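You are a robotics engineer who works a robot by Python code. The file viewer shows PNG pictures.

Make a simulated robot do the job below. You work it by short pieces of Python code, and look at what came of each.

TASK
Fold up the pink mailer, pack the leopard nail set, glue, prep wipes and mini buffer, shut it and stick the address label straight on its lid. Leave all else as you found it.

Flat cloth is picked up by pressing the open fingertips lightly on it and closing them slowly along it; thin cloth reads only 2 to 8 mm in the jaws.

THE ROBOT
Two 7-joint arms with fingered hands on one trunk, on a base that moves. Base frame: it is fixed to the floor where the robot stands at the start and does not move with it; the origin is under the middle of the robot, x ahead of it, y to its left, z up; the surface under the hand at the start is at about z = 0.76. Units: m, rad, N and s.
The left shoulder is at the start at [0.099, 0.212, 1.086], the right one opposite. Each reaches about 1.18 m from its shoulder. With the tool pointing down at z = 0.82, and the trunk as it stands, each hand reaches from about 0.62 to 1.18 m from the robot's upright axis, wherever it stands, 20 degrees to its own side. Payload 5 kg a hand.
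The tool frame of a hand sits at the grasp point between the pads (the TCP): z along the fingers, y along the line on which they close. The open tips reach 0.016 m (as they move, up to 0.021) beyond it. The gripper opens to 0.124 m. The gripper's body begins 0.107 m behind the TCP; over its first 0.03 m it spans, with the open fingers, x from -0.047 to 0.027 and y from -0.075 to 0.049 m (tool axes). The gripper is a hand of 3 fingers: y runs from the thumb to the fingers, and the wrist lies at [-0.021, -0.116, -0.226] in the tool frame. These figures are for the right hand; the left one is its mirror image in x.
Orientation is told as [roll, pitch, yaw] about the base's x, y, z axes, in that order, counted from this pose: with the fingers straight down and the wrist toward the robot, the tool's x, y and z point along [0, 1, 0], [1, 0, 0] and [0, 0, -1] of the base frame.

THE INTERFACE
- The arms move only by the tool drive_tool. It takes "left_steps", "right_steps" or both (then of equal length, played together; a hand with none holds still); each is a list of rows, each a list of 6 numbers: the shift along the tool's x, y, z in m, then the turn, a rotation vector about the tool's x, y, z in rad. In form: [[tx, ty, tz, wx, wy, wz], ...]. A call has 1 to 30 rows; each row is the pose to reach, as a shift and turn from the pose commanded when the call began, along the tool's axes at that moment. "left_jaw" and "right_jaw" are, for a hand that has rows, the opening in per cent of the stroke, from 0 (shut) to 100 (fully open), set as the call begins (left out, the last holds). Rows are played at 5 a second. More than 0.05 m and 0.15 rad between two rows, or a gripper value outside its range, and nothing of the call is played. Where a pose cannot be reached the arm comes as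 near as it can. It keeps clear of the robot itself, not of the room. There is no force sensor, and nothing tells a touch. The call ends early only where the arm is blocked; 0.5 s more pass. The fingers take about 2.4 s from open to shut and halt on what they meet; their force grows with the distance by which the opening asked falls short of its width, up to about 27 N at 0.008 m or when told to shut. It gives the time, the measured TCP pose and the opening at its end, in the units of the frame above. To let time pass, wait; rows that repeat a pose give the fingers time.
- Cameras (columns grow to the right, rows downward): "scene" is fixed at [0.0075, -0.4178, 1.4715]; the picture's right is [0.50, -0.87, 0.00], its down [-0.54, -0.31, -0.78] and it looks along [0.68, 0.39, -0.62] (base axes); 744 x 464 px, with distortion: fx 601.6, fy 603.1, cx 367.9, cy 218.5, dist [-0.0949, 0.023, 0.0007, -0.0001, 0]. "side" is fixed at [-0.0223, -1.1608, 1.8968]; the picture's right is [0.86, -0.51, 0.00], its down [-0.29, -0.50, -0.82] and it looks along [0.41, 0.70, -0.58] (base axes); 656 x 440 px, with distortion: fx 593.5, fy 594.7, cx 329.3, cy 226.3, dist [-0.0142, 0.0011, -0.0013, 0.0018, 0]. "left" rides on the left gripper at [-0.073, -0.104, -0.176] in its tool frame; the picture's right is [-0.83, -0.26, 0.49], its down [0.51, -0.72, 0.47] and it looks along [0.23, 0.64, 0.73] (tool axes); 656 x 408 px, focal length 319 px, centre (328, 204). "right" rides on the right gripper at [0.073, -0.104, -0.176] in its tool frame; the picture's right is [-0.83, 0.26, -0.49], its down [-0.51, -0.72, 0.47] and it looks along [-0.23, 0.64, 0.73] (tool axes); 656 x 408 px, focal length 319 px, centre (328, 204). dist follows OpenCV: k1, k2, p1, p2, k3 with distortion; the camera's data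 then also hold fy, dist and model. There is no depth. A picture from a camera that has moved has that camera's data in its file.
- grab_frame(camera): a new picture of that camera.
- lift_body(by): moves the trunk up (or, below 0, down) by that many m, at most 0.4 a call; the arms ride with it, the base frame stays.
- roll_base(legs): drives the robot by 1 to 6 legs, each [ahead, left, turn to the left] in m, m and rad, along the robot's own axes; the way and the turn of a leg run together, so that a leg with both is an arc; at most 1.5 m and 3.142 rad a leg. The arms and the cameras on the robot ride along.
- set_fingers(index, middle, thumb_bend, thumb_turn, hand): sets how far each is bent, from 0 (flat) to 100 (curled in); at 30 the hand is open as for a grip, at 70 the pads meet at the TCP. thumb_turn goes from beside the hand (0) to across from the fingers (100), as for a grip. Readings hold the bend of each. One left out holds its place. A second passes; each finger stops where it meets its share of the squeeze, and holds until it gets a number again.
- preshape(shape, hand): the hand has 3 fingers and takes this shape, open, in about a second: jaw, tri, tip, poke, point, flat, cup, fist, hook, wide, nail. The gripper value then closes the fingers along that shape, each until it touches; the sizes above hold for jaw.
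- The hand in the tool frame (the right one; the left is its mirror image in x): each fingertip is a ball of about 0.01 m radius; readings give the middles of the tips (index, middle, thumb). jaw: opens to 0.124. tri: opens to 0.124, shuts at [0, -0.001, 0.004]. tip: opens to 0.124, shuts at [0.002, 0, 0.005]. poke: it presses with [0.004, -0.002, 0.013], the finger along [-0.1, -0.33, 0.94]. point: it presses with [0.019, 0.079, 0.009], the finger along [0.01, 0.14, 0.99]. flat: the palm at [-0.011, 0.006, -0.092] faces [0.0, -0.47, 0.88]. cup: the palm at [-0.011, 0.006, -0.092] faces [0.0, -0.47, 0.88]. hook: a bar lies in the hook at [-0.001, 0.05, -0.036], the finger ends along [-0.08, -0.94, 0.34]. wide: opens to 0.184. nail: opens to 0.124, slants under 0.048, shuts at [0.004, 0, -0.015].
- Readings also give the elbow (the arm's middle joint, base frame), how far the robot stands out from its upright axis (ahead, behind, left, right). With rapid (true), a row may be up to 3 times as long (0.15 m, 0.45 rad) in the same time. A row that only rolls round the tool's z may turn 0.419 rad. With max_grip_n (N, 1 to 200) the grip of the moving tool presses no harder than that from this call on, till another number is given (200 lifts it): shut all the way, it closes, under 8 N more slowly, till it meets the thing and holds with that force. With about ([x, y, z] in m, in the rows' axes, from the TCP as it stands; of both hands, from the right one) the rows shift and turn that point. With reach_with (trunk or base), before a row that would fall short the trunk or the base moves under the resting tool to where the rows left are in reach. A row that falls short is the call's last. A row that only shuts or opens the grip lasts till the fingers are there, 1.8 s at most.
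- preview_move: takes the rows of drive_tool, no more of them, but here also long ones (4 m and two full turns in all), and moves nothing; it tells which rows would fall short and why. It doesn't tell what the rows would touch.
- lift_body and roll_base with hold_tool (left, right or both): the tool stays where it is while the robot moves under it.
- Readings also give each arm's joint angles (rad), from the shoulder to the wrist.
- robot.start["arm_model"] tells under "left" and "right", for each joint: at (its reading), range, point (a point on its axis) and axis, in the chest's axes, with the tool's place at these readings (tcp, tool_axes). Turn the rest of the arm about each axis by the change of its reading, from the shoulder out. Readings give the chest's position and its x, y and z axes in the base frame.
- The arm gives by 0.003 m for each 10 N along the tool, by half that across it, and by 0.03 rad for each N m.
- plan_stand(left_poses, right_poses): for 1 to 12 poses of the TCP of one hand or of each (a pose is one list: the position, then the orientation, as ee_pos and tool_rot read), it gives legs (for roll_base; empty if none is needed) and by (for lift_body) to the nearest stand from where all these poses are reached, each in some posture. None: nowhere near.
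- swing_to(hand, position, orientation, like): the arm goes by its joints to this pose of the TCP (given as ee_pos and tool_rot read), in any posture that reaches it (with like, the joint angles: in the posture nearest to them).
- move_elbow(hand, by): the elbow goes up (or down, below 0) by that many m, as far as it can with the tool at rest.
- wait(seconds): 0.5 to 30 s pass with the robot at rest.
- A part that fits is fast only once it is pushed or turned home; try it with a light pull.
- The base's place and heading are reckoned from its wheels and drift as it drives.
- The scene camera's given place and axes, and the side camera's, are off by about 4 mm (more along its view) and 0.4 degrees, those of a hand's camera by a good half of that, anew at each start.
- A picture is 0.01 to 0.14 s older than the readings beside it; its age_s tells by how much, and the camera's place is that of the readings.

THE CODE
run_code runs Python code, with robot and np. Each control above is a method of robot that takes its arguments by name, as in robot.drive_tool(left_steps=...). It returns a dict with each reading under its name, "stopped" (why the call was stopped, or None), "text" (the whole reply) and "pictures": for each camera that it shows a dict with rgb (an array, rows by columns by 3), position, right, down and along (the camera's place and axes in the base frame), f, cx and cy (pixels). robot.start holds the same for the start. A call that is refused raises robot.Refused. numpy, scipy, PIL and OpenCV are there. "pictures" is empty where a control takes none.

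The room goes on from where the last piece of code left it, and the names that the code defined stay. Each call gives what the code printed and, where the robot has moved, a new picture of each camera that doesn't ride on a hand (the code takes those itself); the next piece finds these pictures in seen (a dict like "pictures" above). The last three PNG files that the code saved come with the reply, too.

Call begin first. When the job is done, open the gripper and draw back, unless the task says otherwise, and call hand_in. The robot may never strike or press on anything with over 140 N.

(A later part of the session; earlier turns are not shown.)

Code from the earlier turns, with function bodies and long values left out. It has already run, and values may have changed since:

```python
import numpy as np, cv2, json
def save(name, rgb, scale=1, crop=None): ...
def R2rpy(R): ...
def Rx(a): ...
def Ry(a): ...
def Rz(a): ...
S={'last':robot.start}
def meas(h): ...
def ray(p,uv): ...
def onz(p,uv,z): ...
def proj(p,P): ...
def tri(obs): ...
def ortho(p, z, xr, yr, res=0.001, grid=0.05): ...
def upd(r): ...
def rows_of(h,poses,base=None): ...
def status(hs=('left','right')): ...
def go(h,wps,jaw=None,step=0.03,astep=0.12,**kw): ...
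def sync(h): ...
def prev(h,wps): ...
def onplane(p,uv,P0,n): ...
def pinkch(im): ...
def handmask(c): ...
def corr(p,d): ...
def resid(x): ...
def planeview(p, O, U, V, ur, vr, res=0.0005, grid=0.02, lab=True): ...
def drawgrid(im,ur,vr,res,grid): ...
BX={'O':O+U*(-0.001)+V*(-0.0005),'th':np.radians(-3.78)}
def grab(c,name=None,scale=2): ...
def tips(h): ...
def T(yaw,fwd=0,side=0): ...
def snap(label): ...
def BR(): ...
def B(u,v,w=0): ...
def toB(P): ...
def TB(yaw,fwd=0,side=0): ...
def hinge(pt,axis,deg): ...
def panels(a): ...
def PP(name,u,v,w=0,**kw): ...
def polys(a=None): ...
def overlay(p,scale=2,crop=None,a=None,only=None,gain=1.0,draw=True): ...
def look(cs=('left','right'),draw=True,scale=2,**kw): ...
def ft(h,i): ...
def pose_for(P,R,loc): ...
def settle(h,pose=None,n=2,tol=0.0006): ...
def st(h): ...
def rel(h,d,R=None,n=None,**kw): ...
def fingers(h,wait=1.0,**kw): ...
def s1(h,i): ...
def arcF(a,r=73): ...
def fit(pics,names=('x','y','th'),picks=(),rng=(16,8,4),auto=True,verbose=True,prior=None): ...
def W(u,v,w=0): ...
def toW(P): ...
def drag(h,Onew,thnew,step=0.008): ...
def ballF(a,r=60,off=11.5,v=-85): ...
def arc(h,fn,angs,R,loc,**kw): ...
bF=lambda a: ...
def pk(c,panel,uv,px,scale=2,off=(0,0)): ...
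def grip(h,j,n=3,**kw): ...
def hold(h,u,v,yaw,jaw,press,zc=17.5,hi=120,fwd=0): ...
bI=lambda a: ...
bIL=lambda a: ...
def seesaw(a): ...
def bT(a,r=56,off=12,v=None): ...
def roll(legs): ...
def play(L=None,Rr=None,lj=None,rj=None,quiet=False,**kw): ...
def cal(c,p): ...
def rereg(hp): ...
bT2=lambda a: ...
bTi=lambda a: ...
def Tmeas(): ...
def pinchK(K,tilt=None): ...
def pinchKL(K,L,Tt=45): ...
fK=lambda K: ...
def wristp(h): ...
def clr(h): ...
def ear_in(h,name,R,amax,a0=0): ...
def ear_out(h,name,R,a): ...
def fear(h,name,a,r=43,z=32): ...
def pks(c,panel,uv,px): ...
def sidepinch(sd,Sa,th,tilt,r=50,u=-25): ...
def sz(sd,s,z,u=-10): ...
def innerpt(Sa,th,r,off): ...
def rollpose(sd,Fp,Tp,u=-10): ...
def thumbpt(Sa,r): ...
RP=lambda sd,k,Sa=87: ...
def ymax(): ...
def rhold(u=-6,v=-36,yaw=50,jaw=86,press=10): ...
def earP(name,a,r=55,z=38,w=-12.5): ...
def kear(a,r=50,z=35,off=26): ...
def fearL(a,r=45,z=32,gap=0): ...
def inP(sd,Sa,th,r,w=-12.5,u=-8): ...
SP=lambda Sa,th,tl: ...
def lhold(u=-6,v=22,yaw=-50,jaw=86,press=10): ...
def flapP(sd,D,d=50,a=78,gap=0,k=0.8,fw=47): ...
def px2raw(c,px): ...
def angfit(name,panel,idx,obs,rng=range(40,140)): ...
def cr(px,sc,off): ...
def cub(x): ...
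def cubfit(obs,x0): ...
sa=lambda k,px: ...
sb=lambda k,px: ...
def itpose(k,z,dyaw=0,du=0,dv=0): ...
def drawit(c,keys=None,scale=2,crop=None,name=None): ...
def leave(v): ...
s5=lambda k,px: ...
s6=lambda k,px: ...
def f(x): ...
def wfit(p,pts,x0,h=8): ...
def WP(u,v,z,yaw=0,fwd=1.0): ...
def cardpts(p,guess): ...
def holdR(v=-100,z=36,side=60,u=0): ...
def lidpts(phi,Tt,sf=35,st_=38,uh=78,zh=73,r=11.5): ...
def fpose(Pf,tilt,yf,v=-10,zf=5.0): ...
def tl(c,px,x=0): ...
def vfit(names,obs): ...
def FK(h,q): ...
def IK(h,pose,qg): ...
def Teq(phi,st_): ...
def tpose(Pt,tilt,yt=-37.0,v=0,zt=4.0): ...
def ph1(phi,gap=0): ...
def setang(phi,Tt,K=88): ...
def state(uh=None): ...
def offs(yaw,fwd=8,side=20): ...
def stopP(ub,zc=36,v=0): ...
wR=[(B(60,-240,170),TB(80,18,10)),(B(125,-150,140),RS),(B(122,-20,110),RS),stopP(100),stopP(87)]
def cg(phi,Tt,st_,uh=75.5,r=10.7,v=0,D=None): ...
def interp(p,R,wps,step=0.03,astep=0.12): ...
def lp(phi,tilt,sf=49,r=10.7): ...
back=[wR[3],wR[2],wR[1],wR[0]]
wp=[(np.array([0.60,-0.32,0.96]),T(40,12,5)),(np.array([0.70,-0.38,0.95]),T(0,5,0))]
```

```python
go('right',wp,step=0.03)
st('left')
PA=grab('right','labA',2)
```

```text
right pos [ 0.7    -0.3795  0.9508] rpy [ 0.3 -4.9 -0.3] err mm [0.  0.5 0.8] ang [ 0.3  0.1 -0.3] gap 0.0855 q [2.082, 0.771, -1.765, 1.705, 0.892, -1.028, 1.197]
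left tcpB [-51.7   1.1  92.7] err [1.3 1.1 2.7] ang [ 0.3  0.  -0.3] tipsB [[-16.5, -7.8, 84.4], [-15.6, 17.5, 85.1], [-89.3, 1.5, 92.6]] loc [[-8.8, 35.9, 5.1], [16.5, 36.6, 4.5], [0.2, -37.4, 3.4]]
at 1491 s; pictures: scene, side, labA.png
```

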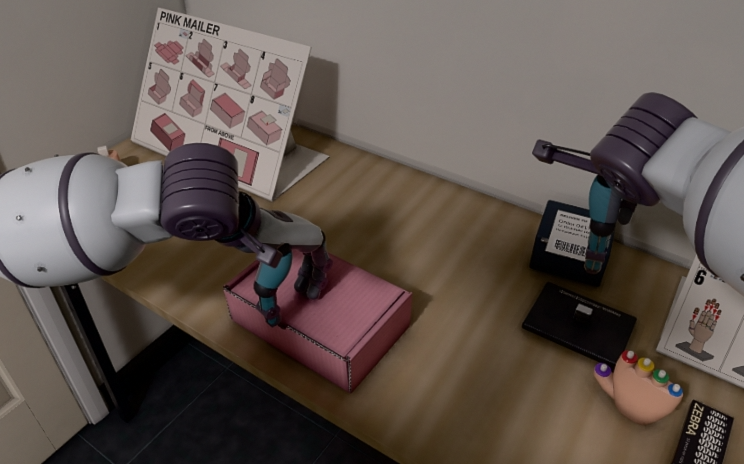

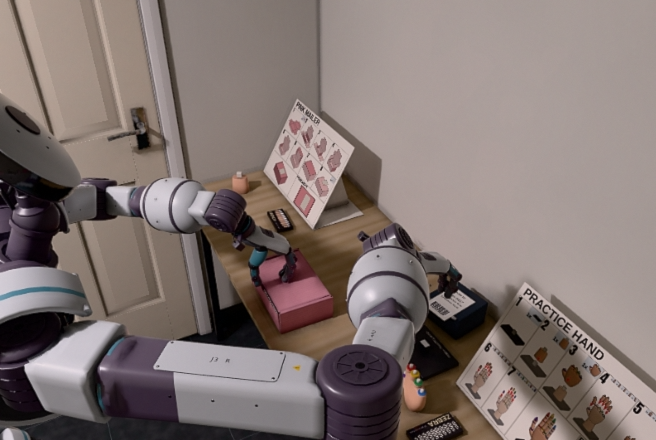

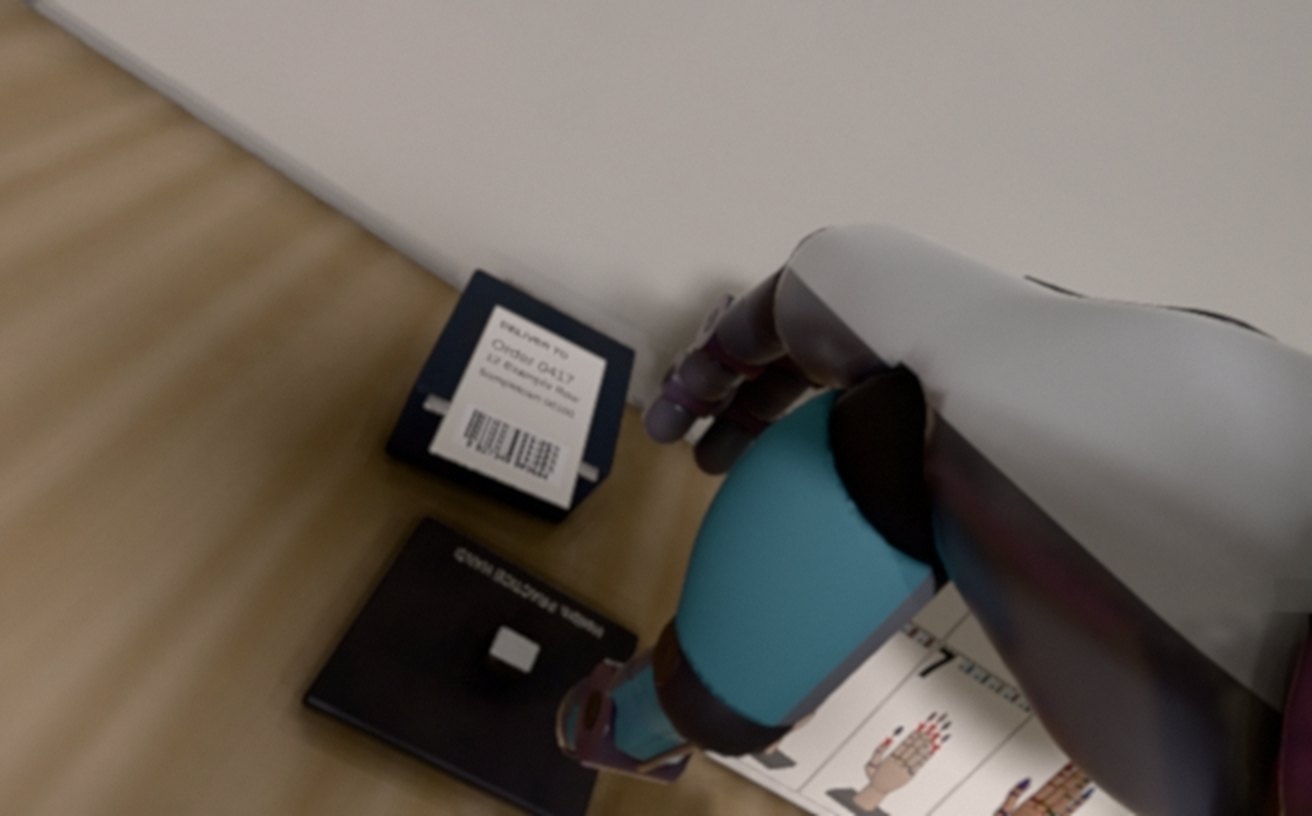

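```python
pB=(np.array([0.78,-0.37,0.905]),T(0,-5,0))
pC=(np.array([0.72,-0.30,0.87]),T(-5,30,0))
print(prev('right',[pB,pC]))
go('right',pB,step=0.03); 
PB=grab('right','labB',2)
go('right',[(np.array([0.72,-0.33,0.92]),T(-3,15,0)),pC],step=0.03)
PC=grab('right','labC',2)
st('left')
```

```text
every row is in reach
right fingertips at the last pose, as now bent (base frame): [[0.769, -0.296, 0.891], [0.766, -0.32, 0.891], [0.675, -0.296, 0.838]]
right pos [ 0.7786 -0.372   0.9002] rpy [ 0.1  5.2 -0.2] err mm [-1.4 -2.  -4.8] ang [ 0.1  0.2 -0.2] gap 0.0858 q [2.028, 0.569, -1.761, 1.278, 1.183, -0.977, 0.888]
right pos [ 0.7179 -0.2989  0.8672] rpy [ -0.  -30.1  -5.3] err mm [-2.1  1.1 -2.8] ang [-0.  -0.1 -0.3] gap 0.0858 q [1.878, 0.621, -1.831, 1.738, 0.098, -1.176, 1.775]
left tcpB [-52.3   0.7  92.6] err [0.7 0.7 2.6] ang [ 0.1  0.  -0.2] tipsB [[-17.0, -7.8, 84.3], [-16.2, 17.0, 84.9], [-89.9, 1.0, 92.5]] loc [[-8.4, 35.9, 5.2], [16.5, 36.6, 4.5], [0.2, -37.4, 3.4]]
at 1495 s; pictures: scene, side, labB.png, labC.png
```

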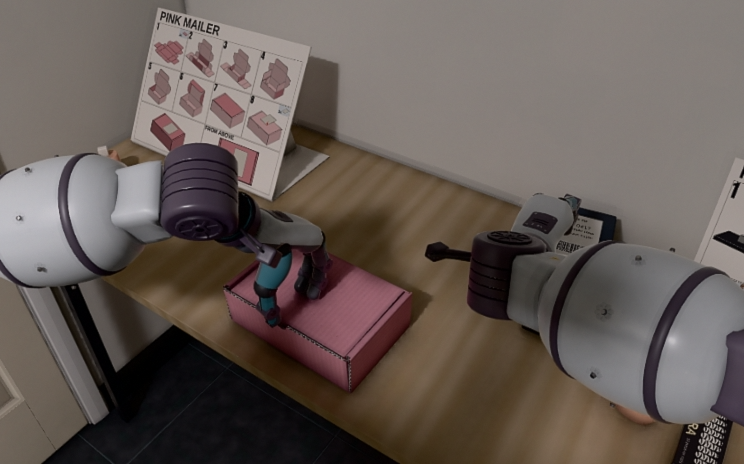

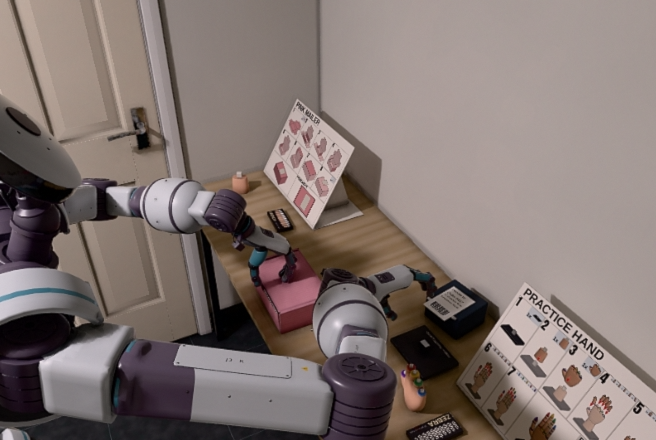

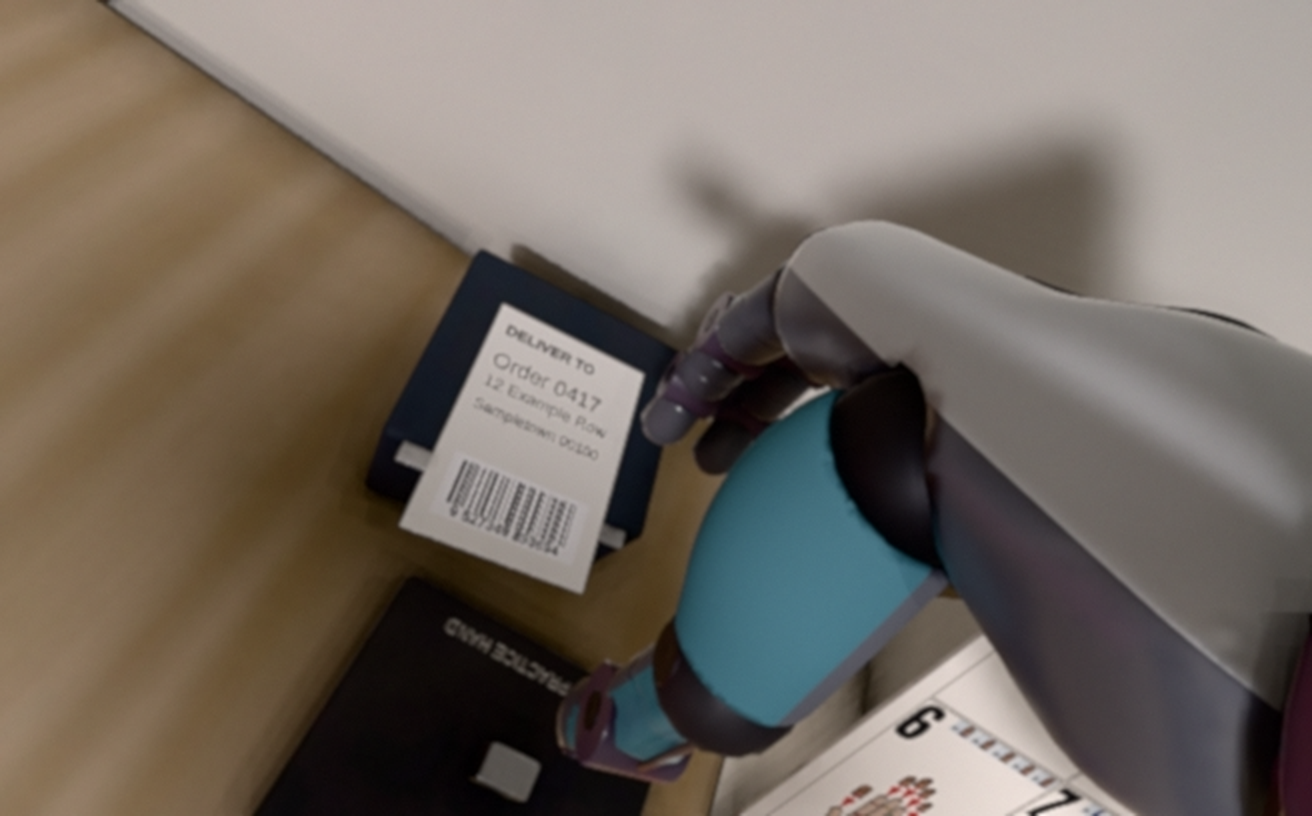

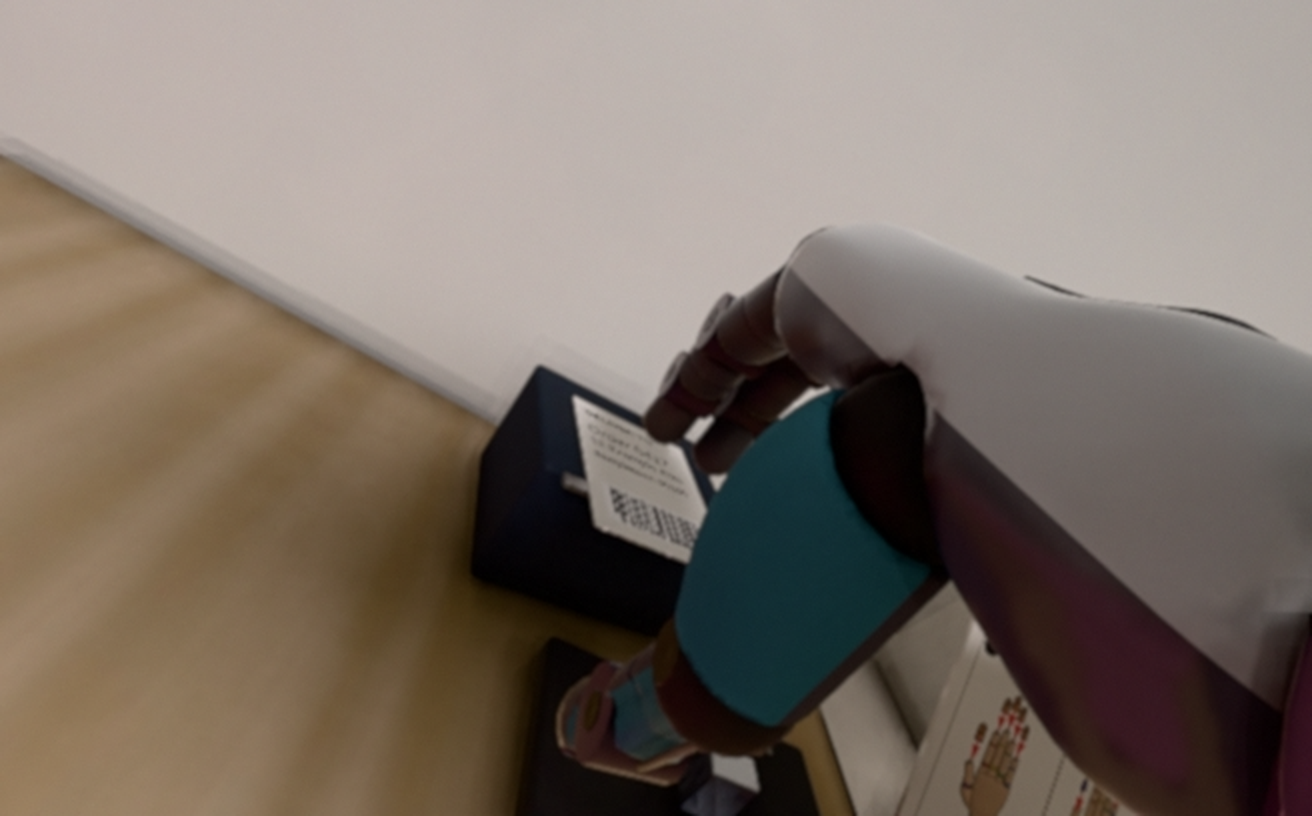

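```python
def h2(px): return (np.array(px,float)+0.5)/2-0.5
obsL={'FL':[(PA,(496,305)),(PB,(502,302)),(PC,(573,395))],
      'FR':[(PA,(607,361)),(PB,(645,372))],
      'NL':[(PA,(429,450)),(PB,(398,525)),(PC,(594,528))],
      'NR':[(PA,(568,509)),(PB,(582,594))],
      'dFL':[(PA,(477,268)),(PB,(482,249)),(PC,(539,365))],
      'rodL':[(PA,(425,402)),(PB,(398,451)),(PC,(563,480))],
      'rodR':[(PA,(597,475)),(PB,(623,540))],
      'dNLb':[(PA,(386,450)),(PB,(365,485)),(PC,(472,574))],
      'peg':[(PA,(514,649)),(PB,(509,771))],
      'baseFL':[(PA,(427,517)),(PB,(412,576)),(PC,(551,637))]}
LP={}
for k,o_ in obsL.items():
    X,e=tri([(p,h2(px)) for p,px in o_]); LP[k]=X; print(k,np.round(X,4),np.round(toW(X),1),np.round(np.array(e)*1000,1))
for a,b in (('FL','FR'),('NL','NR'),('NL','FL'),('NR','FR')):
    d=LP[b]-LP[a]; print(a,b,np.round(np.linalg.norm(d)*1000,1),np.round(np.degrees(np.arctan2(d[1],d[0])),1))
im=np.hstack([ortho(p,0.8305,(0.74,0.96),(-0.41,-0.22),0.0004,0.02) for p in (PA,PB)])
save('o.png',im,1)
```

```text
FL [ 0.8805 -0.2849  0.8334] [ 313.6 -243.6   72.6] [0.1 0.1 0.1]
FR [ 0.8917 -0.363   0.8315] [ 330.  -320.7   70.7] [0.1 0.1]
NL [ 0.7663 -0.2979  0.8317] [ 200.5 -264.    70.9] [0.5 0.2 0.4]
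NR [ 0.7737 -0.3745  0.8339] [ 213.  -340.    73.1] [0.2 0.2]
dFL [ 0.9039 -0.2628  0.8304] [ 335.5 -220.    69.6] [0.7 0.5 0.2]
rodL [ 0.7923 -0.2829  0.8306] [ 225.5 -247.4   69.8] [0.1 0.1 0. ]
rodR [ 0.8033 -0.3831  0.8336] [ 243.1 -346.6   72.8] [0.1 0.1]
dNLb [ 0.7983 -0.2743  0.7598] [ 230.9 -238.4   -1. ] [1.  0.6 0.4]
peg [ 0.7088 -0.3835  0.7996] [ 148.8 -353.2   38.8] [0.4 0.4]
baseFL [ 0.7673 -0.3144  0.7694] [ 202.6 -280.4    8.6] [0.3 0.6 0.7]
FL FR 78.9 -81.8
NL NR 77.0 -84.5
NL FL 115.0 6.5
NR FR 118.6 5.6
at 1495 s; pictures: o.png
```

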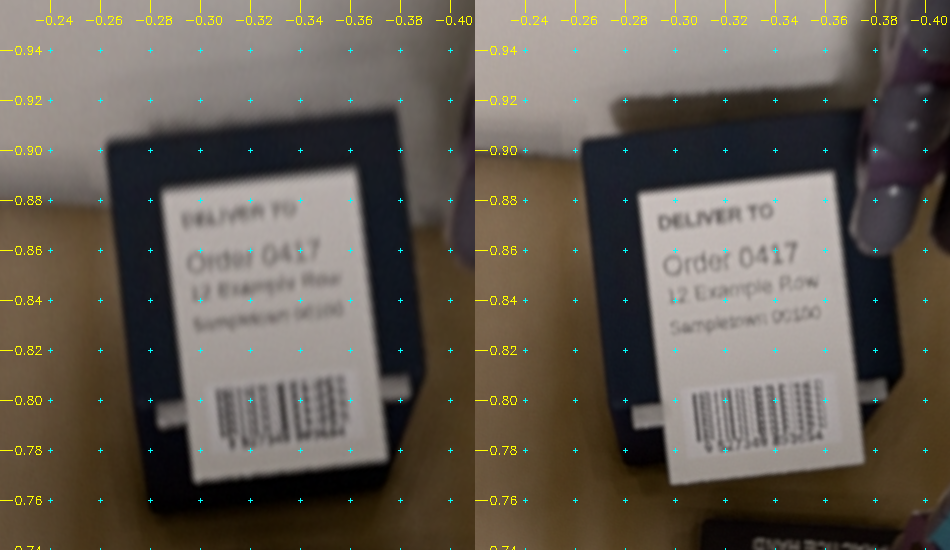

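```python
go('right',(np.array([0.66,-0.30,0.92]),T(-5,30,0)),step=0.03,quiet=True)
for i in range(2): upd(robot.wait(seconds=30))
st('left')
P0=grab('scene','s0',0)
rel('left',(0,0,6),step=0.003)
rel('left',(0,0,20),step=0.01)
st('left')
look(('scene','left'),draw=False)
```

```text
left tcpB [-52.    0.9  92. ] err [1.  0.9 2. ] ang [ 0.1 -0.  -0.2] tipsB [[-17.1, -7.5, 84.2], [-15.3, 16.6, 84.0], [-89.6, 1.3, 91.9]] loc [[-8.3, 35.5, 4.7], [15.8, 37.2, 4.8], [0.2, -37.4, 3.4]]
left tcpB [-53.3   1.9 115.6] err [-0.3  1.9 -0.4] ang [ 0.3  0.2 -0.3] tipsB [[-18.4, -6.6, 107.7], [-16.6, 17.5, 107.5], [-90.9, 2.3, 115.6]] loc [[-8.3, 35.5, 4.7], [15.8, 37.2, 4.8], [0.2, -37.4, 3.4]]
at 1557 s; pictures: scene, side, v_scene.png, v_left.png
```

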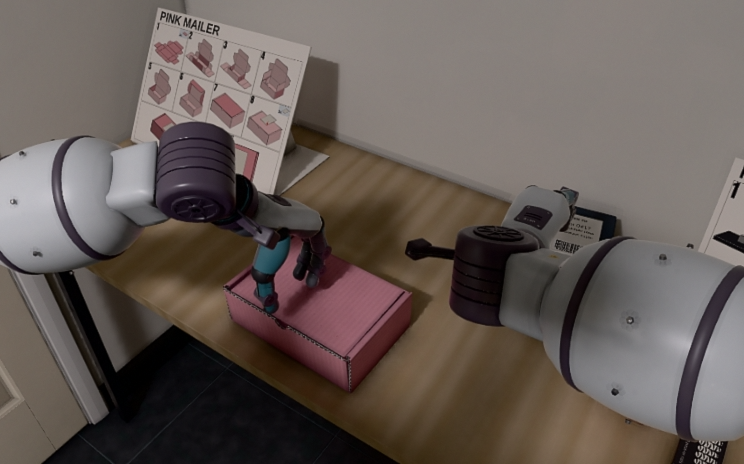

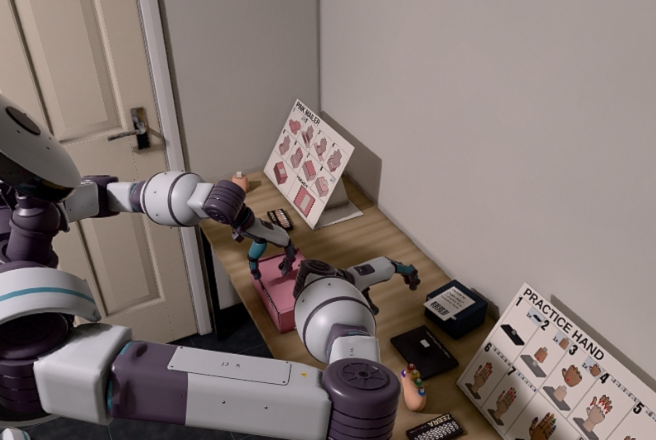

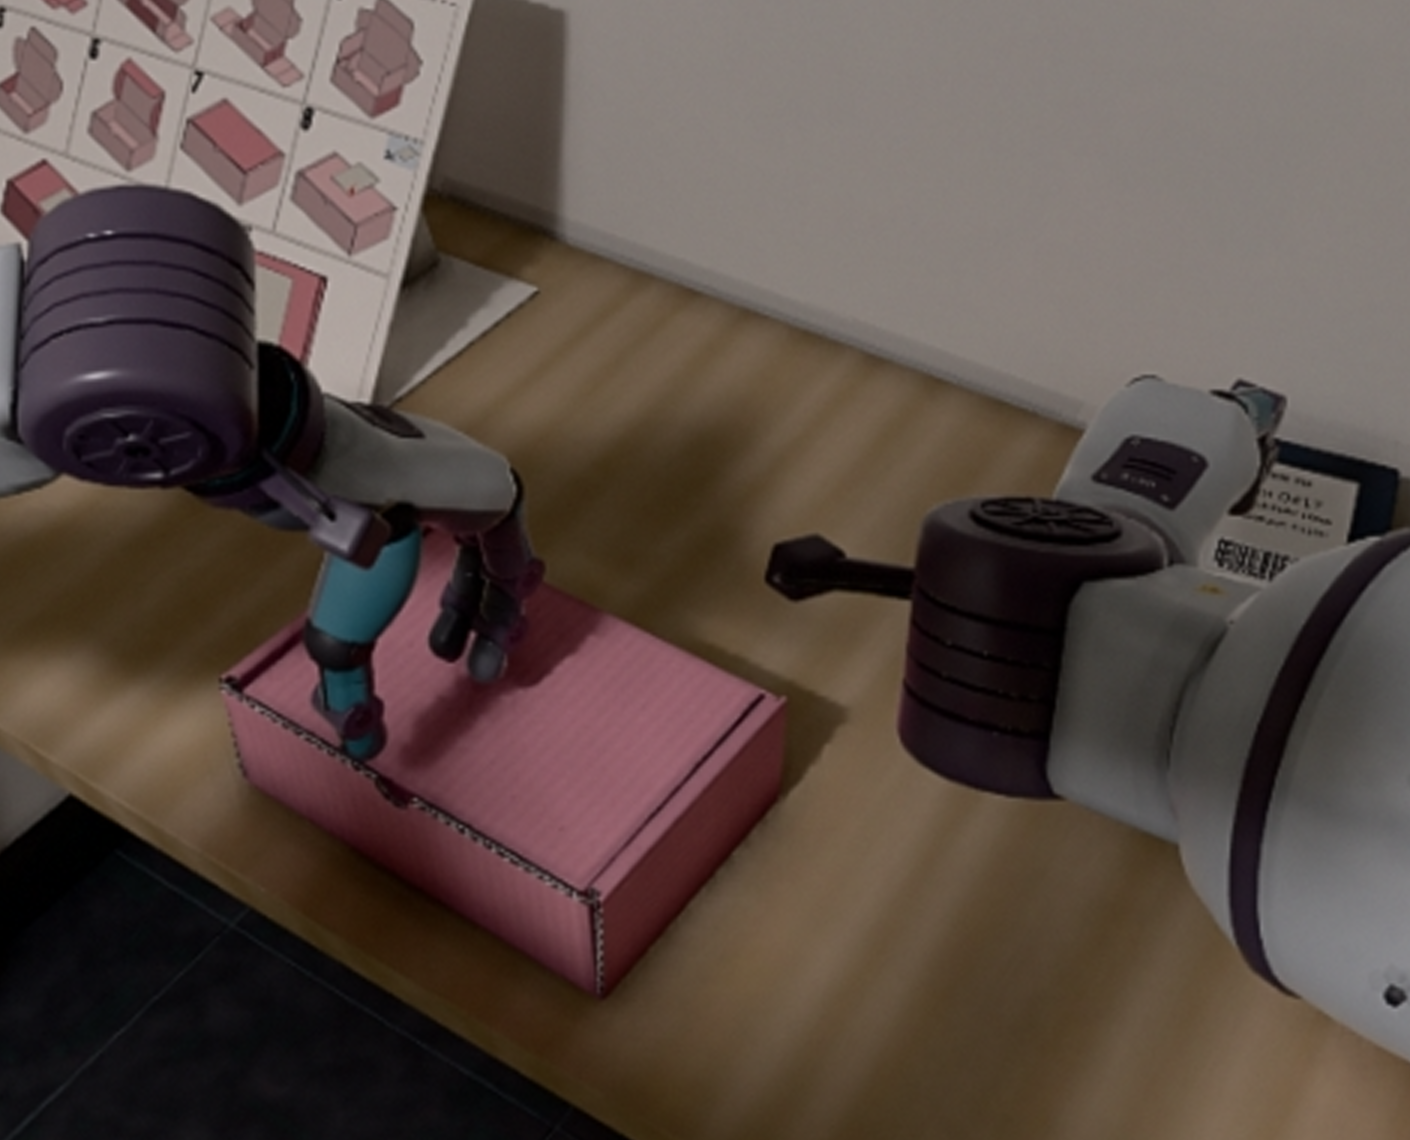

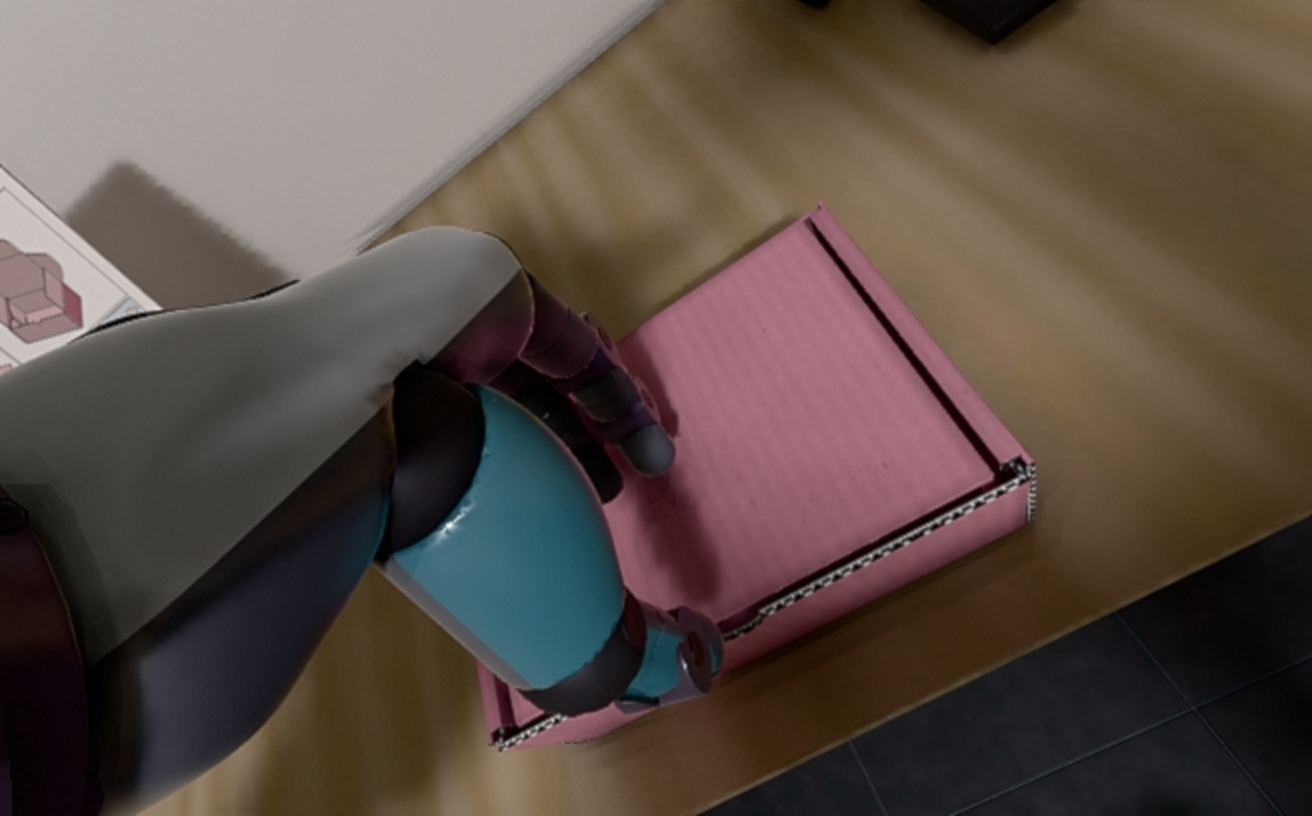

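```python
wp=[(B(-45,20,170),TB(0,0)),(B(10,130,170),TB(-35,-5))]
print(prev('left',wp))
go('left',wp,step=0.03); print(ymax())
PL1=grab('left','L1',2)
print(BX)
```

```text
every row is in reach
left fingertips at the last pose, as now bent (base frame): [[0.561, 0.067, 0.923], [0.578, 0.085, 0.922], [0.511, 0.122, 0.93]]
left pos [0.5405 0.0996 0.9318] rpy [ -0.3   5.  -40.9] err mm [2.6 2.7 1. ] ang [-0.2  0.2 -0.3] gap 0.0536 q [1.306, 1.052, -0.756, 1.864, 1.325, -1.239, -0.087]
0.498
{'O': array([ 0.5155, -0.0315,  0.7608]), 'th': np.float64(-0.09599310885968812)}
at 1559 s; pictures: scene, side, L1.png
```

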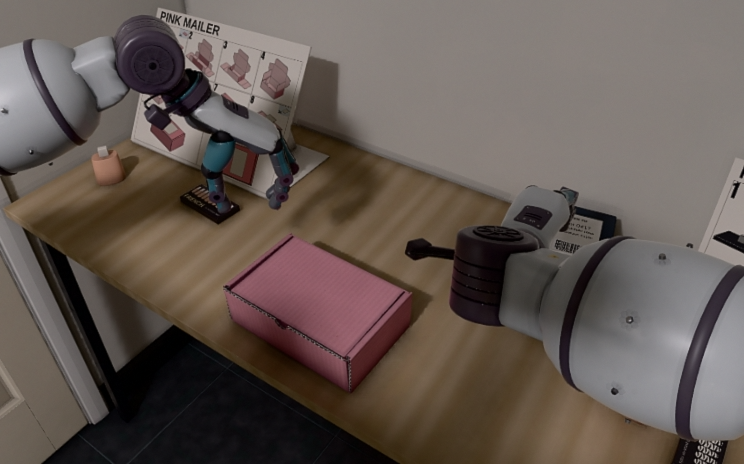

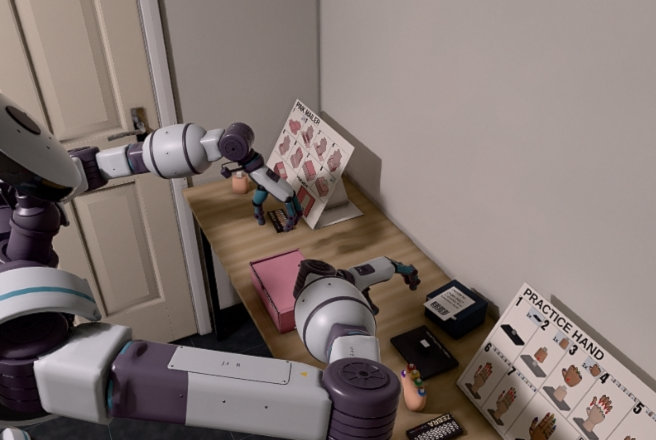

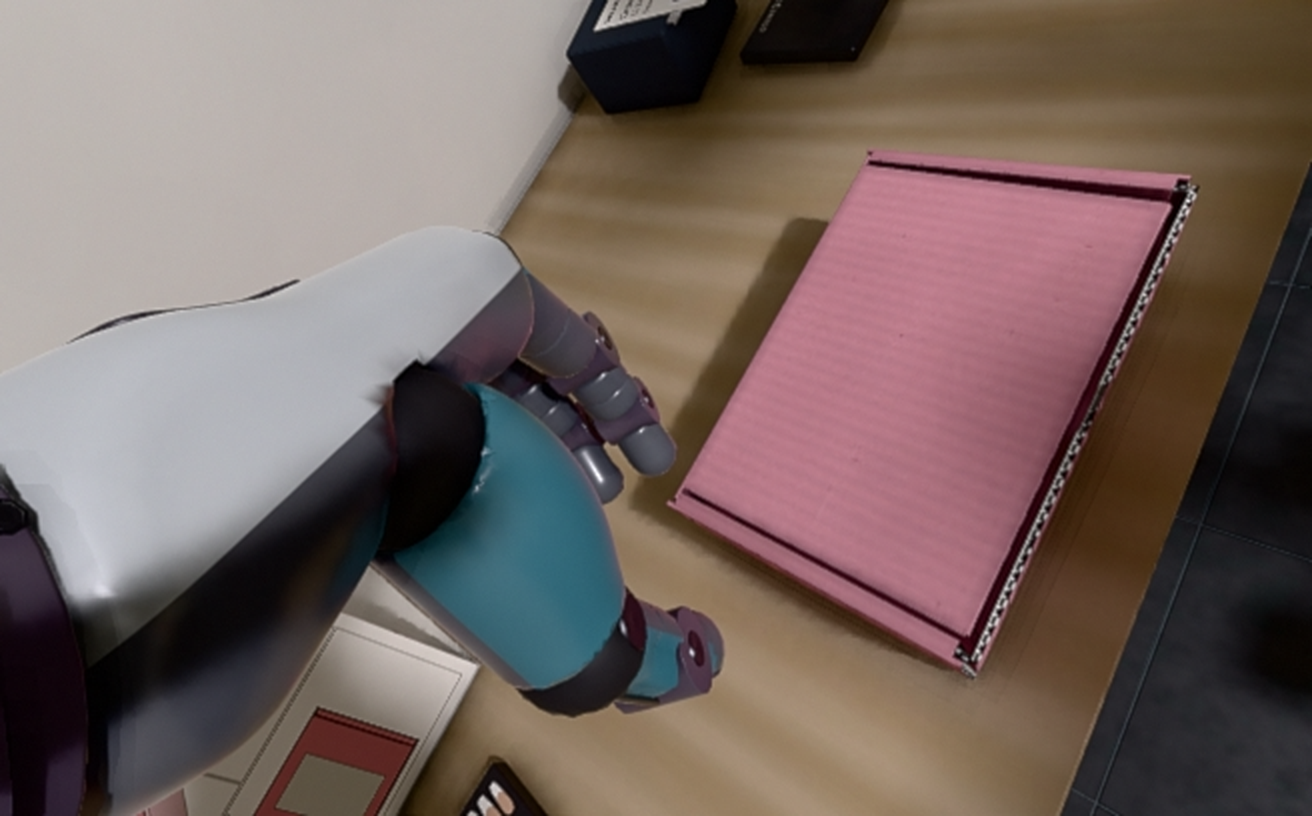

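```python
PS1=grab('scene','S1',0)
def bview(p,z,ur=(-0.1,0.1),vr=(-0.135,0.135),res=0.0003,grid=0.02):
    return planeview(p,B(0,0,z),BR()[:,0],BR()[:,1],ur,vr,res,grid)
save('o.png',np.vstack([bview(PL1,73),bview(PS1,73)]),1)
save('s.png',PS1['rgb'],5,(210,220,430,400))
```

```text
at 1559 s; pictures: o.png, s.png
```

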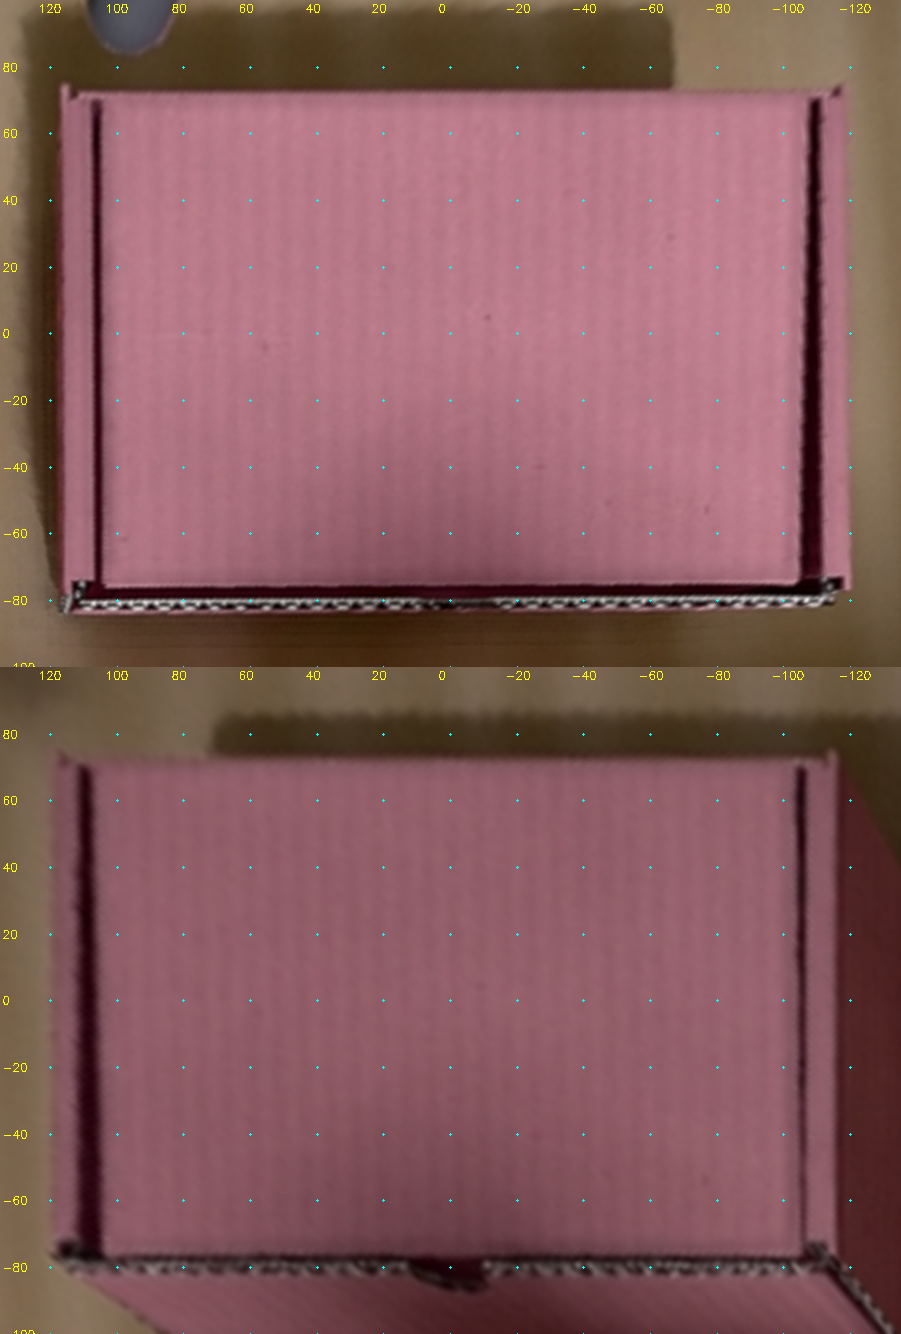

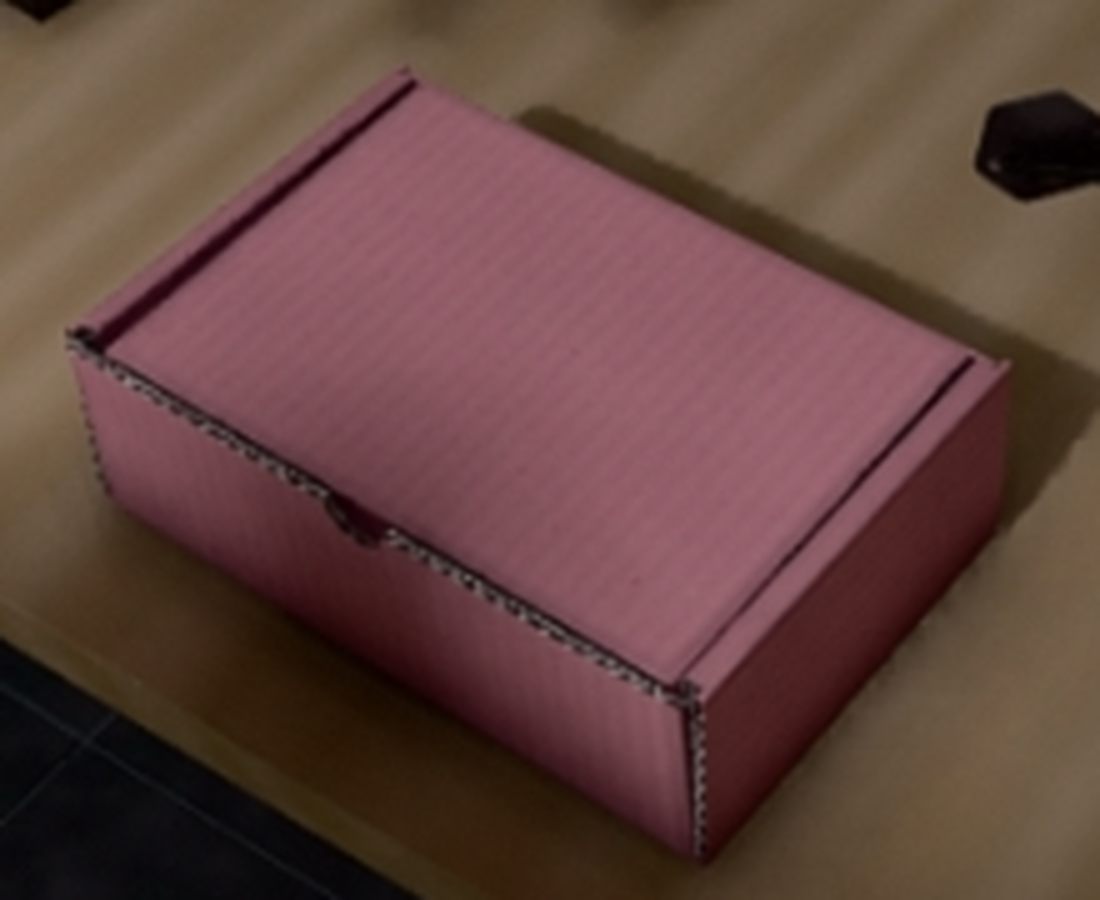

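```python
AM=robot.start['arm_model']['right']
print({k:(v if k!='joints' else None) for k,v in AM.items()} if isinstance(AM,dict) else type(AM))
PD=grab('side','side',0)
save('s.png',PD['rgb'],6,(370,270,500,430)); save('s2.png',PS1['rgb'],4,(500,190,744,440))
print(S['last'].keys())
```

```text
{'at': [1.73992, 0.63286, -0.62343, 2.12424, 0.86795, -2.0101, 0.90426], 'range': [[-1.15192, 2.96706], [-0.40143, 2.56563], [-2.56563, 2.56563], [0.03491, 2.51327], [-2.86234, 2.86234], [-2.00713, 2.00713], [-3.00197, 3.00197]], 'point': [[0.02, -0.128, 0.0], [0.02, -0.2117, 0.0], [0.1341, -0.2966, 0.0195], [0.4075, -0.4778, 0.0958], [0.4011, -0.3865, 0.2092], [0.3277, -0.1728, 0.4071], [0.3804, -0.1728, 0.3911]], 'axis': [[0.0, -1.0, 0.0], [0.1684, 0.0, -0.9857], [0.7948, -0.5915, 0.1358], [-0.5717, -0.6546, 0.4947], [-0.2444, 0.7114, 0.6589], [0.2281, -0.6183, 0.7521], [0.9569, -0.0001, -0.2903]], 'slides': [False, False, False, False, False, False, False], 'tcp': [0.5542, -0.1515, 0.2932], 'tool_axes': [[0.0001, 1.0, 0.0001], [0.8077, -0.0002, 0.5896], [0.5896, 0.0, -0.8077]]}
dict_keys(['stopped', 'text', 'time', 'left_ee_pos', 'left_tool_rot', 'left_finger_gap', 'left_shape', 'left_bend', 'left_fingertips', 'left_joint angles', 'left_elbow', 'right_ee_pos', 'right_tool_rot', 'right_finger_gap', 'right_shape', 'right_bend', 'right_fingertips', 'right_joint angles', 'right_elbow', "left joints allow a turn about the tool's z of", 'trunk travel left (down, up)', 'robot x, y, heading', 'stands out', 'chest position', 'chest axes', 'pictures'])
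at 1559 s; pictures: s.png, s2.png
```

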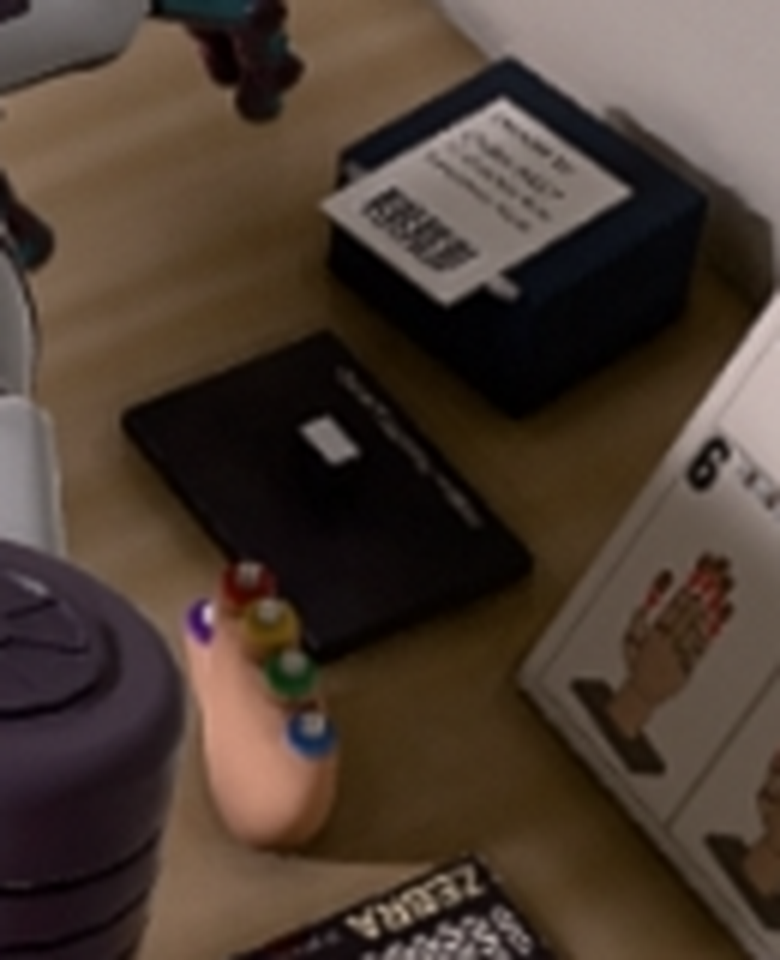

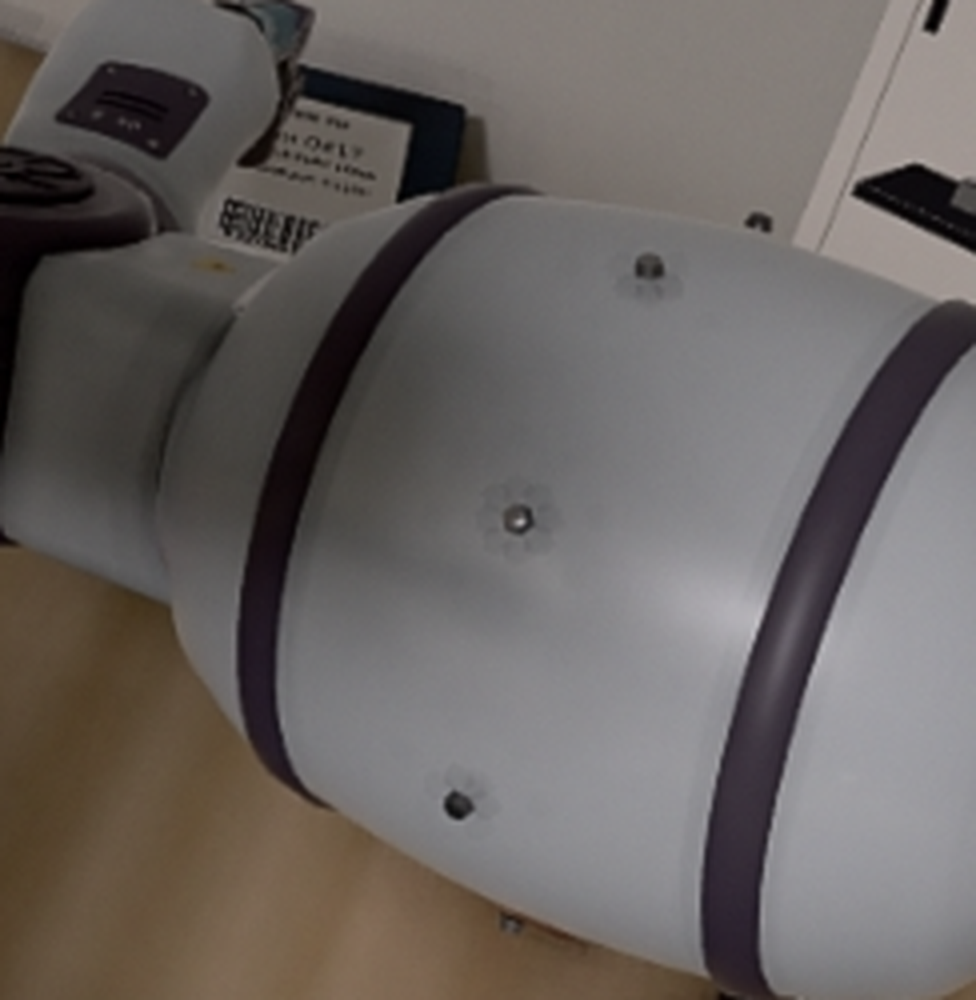

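```python
sp=[(603,370),(630,357),(646,365),(661,376),(675,390)]; dp=[(206,620),(249,580),(269,620),(292,672),(312,733)]
OB=[]
for a,b in zip(sp,dp):
    X,e=tri([(PS1,np.array(a,float)),(PD,(np.array(b)+0.5)/6-0.5+np.array([370,270]))]); OB.append(X); print(np.round(X,3),np.round(np.array(e)*1000,1))
OB=np.array(OB)
L_=S['last']; print(L_['right_joint angles'],L_['right_elbow'],L_['robot x, y, heading'],L_['chest position'],L_['trunk travel left (down, up)'],L_['stands out'])
LYAW=6.2; LC=np.array([0.828,-0.330,0.8325]); LU=np.array([np.cos(np.radians(LYAW)),np.sin(np.radians(LYAW)),0]); LV=np.array([-LU[1],LU[0],0])
PIN=LC-LU*(0.058-0.016)
def segd(a,b,X):
    t=np.clip((X-a)@(b-a)/((b-a)@(b-a)),0,1); return np.linalg.norm(a+t*(b-a)-X)
q=np.array(L_['right_joint angles'])
for yaw in (6,-5,-15):
  qq=q.copy()
  for f in (30,40,50,55,60,65):
    Rp=T(yaw,f); pose=(PIN-Rp@np.array([0,0,0.0045]),Rp)
    qq=IK('right',pose,qq); P,_=FK('right',qq)
    print(yaw,f,np.round(qq,2),'elb',np.round(P[4],2),'w5',np.round(P[5],3),'w6',np.round(P[6],3),'d fore %.0f hand %.0f'%(1000*min(segd(P[4],P[5],X) for X in OB),1000*min(segd(P[6],P[7],X) for X in OB)))
```

```text
[ 0.603 -0.435  0.803] [0.1 0.1]
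[ 0.6   -0.459  0.85 ] [1.1 1.1]
[ 0.594 -0.48   0.853] [0.6 0.6]
[ 0.589 -0.501  0.849] [0.3 0.3]
[ 0.583 -0.522  0.841] [0.2 0.2]
[1.927, 0.693, -1.82, 1.943, 0.136, -1.304, 1.754] [0.2985, -0.6997, 1.1807] [-0.1634, -0.2122, 0.008] [-0.1099, -0.2131, 1.2456] [-0.429, 0.134] [0.89, 0.26, 0.71, 0.575]
6 30 [ 1.86  0.64 -1.85  1.52  0.03 -0.76  1.74] elb [ 0.41 -0.6   1.09] w5 [ 0.574 -0.378  0.974] w6 [ 0.625 -0.373  0.952] d fore 150 hand 134
6 40 [ 1.76  0.66 -1.8   1.53 -0.29 -0.82  1.91] elb [ 0.39 -0.61  1.05] w5 [ 0.553 -0.38   0.934] w6 [ 0.607 -0.375  0.922] d fore 125 hand 111
6 50 [ 1.68  0.66 -1.77  1.51 -0.58 -0.9   2.08] elb [ 0.38 -0.6   1.02] w5 [ 0.539 -0.382  0.892] w6 [ 0.594 -0.376  0.889] d fore 107 hand 92
6 55 [ 1.65  0.65 -1.77  1.49 -0.72 -0.95  2.17] elb [ 0.38 -0.6   1.  ] w5 [ 0.535 -0.382  0.87 ] w6 [ 0.59  -0.377  0.872] d fore 102 hand 86
6 60 [ 1.62  0.63 -1.77  1.45 -0.84 -1.01  2.24] elb [ 0.38 -0.6   0.98] w5 [ 0.533 -0.383  0.847] w6 [ 0.587 -0.377  0.854] d fore 98 hand 79
6 65 [ 1.59  0.61 -1.77  1.41 -0.94 -1.07  2.32] elb [ 0.38 -0.59  0.97] w5 [ 0.532 -0.383  0.825] w6 [ 0.586 -0.377  0.836] d fore 91 hand 69
-5 30 [ 1.85  0.59 -1.84  1.52  0.08 -0.99  1.78] elb [ 0.42 -0.57  1.09] w5 [ 0.57  -0.337  0.974] w6 [ 0.62  -0.341  0.952] d fore 173 hand 152
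-5 40 [ 1.79  0.59 -1.84  1.53 -0.18 -1.06  1.92] elb [ 0.41 -0.57  1.05] w5 [ 0.549 -0.335  0.934] w6 [ 0.602 -0.34   0.922] d fore 154 hand 137
-5 50 [ 1.73  0.58 -1.85  1.51 -0.42 -1.15  2.05] elb [ 0.4  -0.57  1.02] w5 [ 0.535 -0.334  0.892] w6 [ 0.589 -0.339  0.889] d fore 139 hand 125
-5 55 [ 1.71  0.56 -1.86  1.48 -0.53 -1.2   2.11] elb [ 0.4  -0.56  1.01] w5 [ 0.531 -0.334  0.87 ] w6 [ 0.585 -0.338  0.872] d fore 134 hand 117
-5 60 [ 1.68  0.55 -1.88  1.45 -0.63 -1.25  2.17] elb [ 0.39 -0.56  1.  ] w5 [ 0.528 -0.333  0.847] w6 [ 0.583 -0.338  0.854] d fore 130 hand 109
-5 65 [ 1.66  0.53 -1.89  1.41 -0.72 -1.3   2.22] elb [ 0.39 -0.55  0.98] w5 [ 0.528 -0.333  0.825] w6 [ 0.582 -0.338  0.836] d fore 125 hand 103
-15 30 [ 1.83  0.53 -1.81  1.49  0.13 -1.18  1.81] elb [ 0.43 -0.54  1.08] w5 [ 0.573 -0.299  0.974] w6 [ 0.622 -0.313  0.952] d fore 191 hand 171
-15 40 [ 1.79  0.52 -1.85  1.5  -0.09 -1.26  1.93] elb [ 0.42 -0.53  1.05] w5 [ 0.552 -0.294  0.934] w6 [ 0.604 -0.308  0.922] d fore 175 hand 161
-15 50 [ 1.76  0.49 -1.89  1.47 -0.29 -1.35  2.04] elb [ 0.41 -0.53  1.03] w5 [ 0.539 -0.29   0.892] w6 [ 0.592 -0.304  0.889] d fore 162 hand 148
-15 55 [ 1.74  0.48 -1.91  1.45 -0.39 -1.39  2.09] elb [ 0.41 -0.52  1.01] w5 [ 0.535 -0.289  0.87 ] w6 [ 0.588 -0.303  0.872] d fore 156 hand 142
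-15 60 [ 1.72  0.46 -1.93  1.41 -0.47 -1.44  2.13] elb [ 0.41 -0.52  1.  ] w5 [ 0.532 -0.289  0.847] w6 [ 0.585 -0.303  0.854] d fore 152 hand 137
-15 65 [ 1.7   0.44 -1.95  1.37 -0.55 -1.49  2.18] elb [ 0.41 -0.51  0.99] w5 [ 0.532 -0.288  0.825] w6 [ 0.584 -0.302  0.836] d fore 148 hand 132
at 1559 s; pictures: none, as the robot has not moved
```

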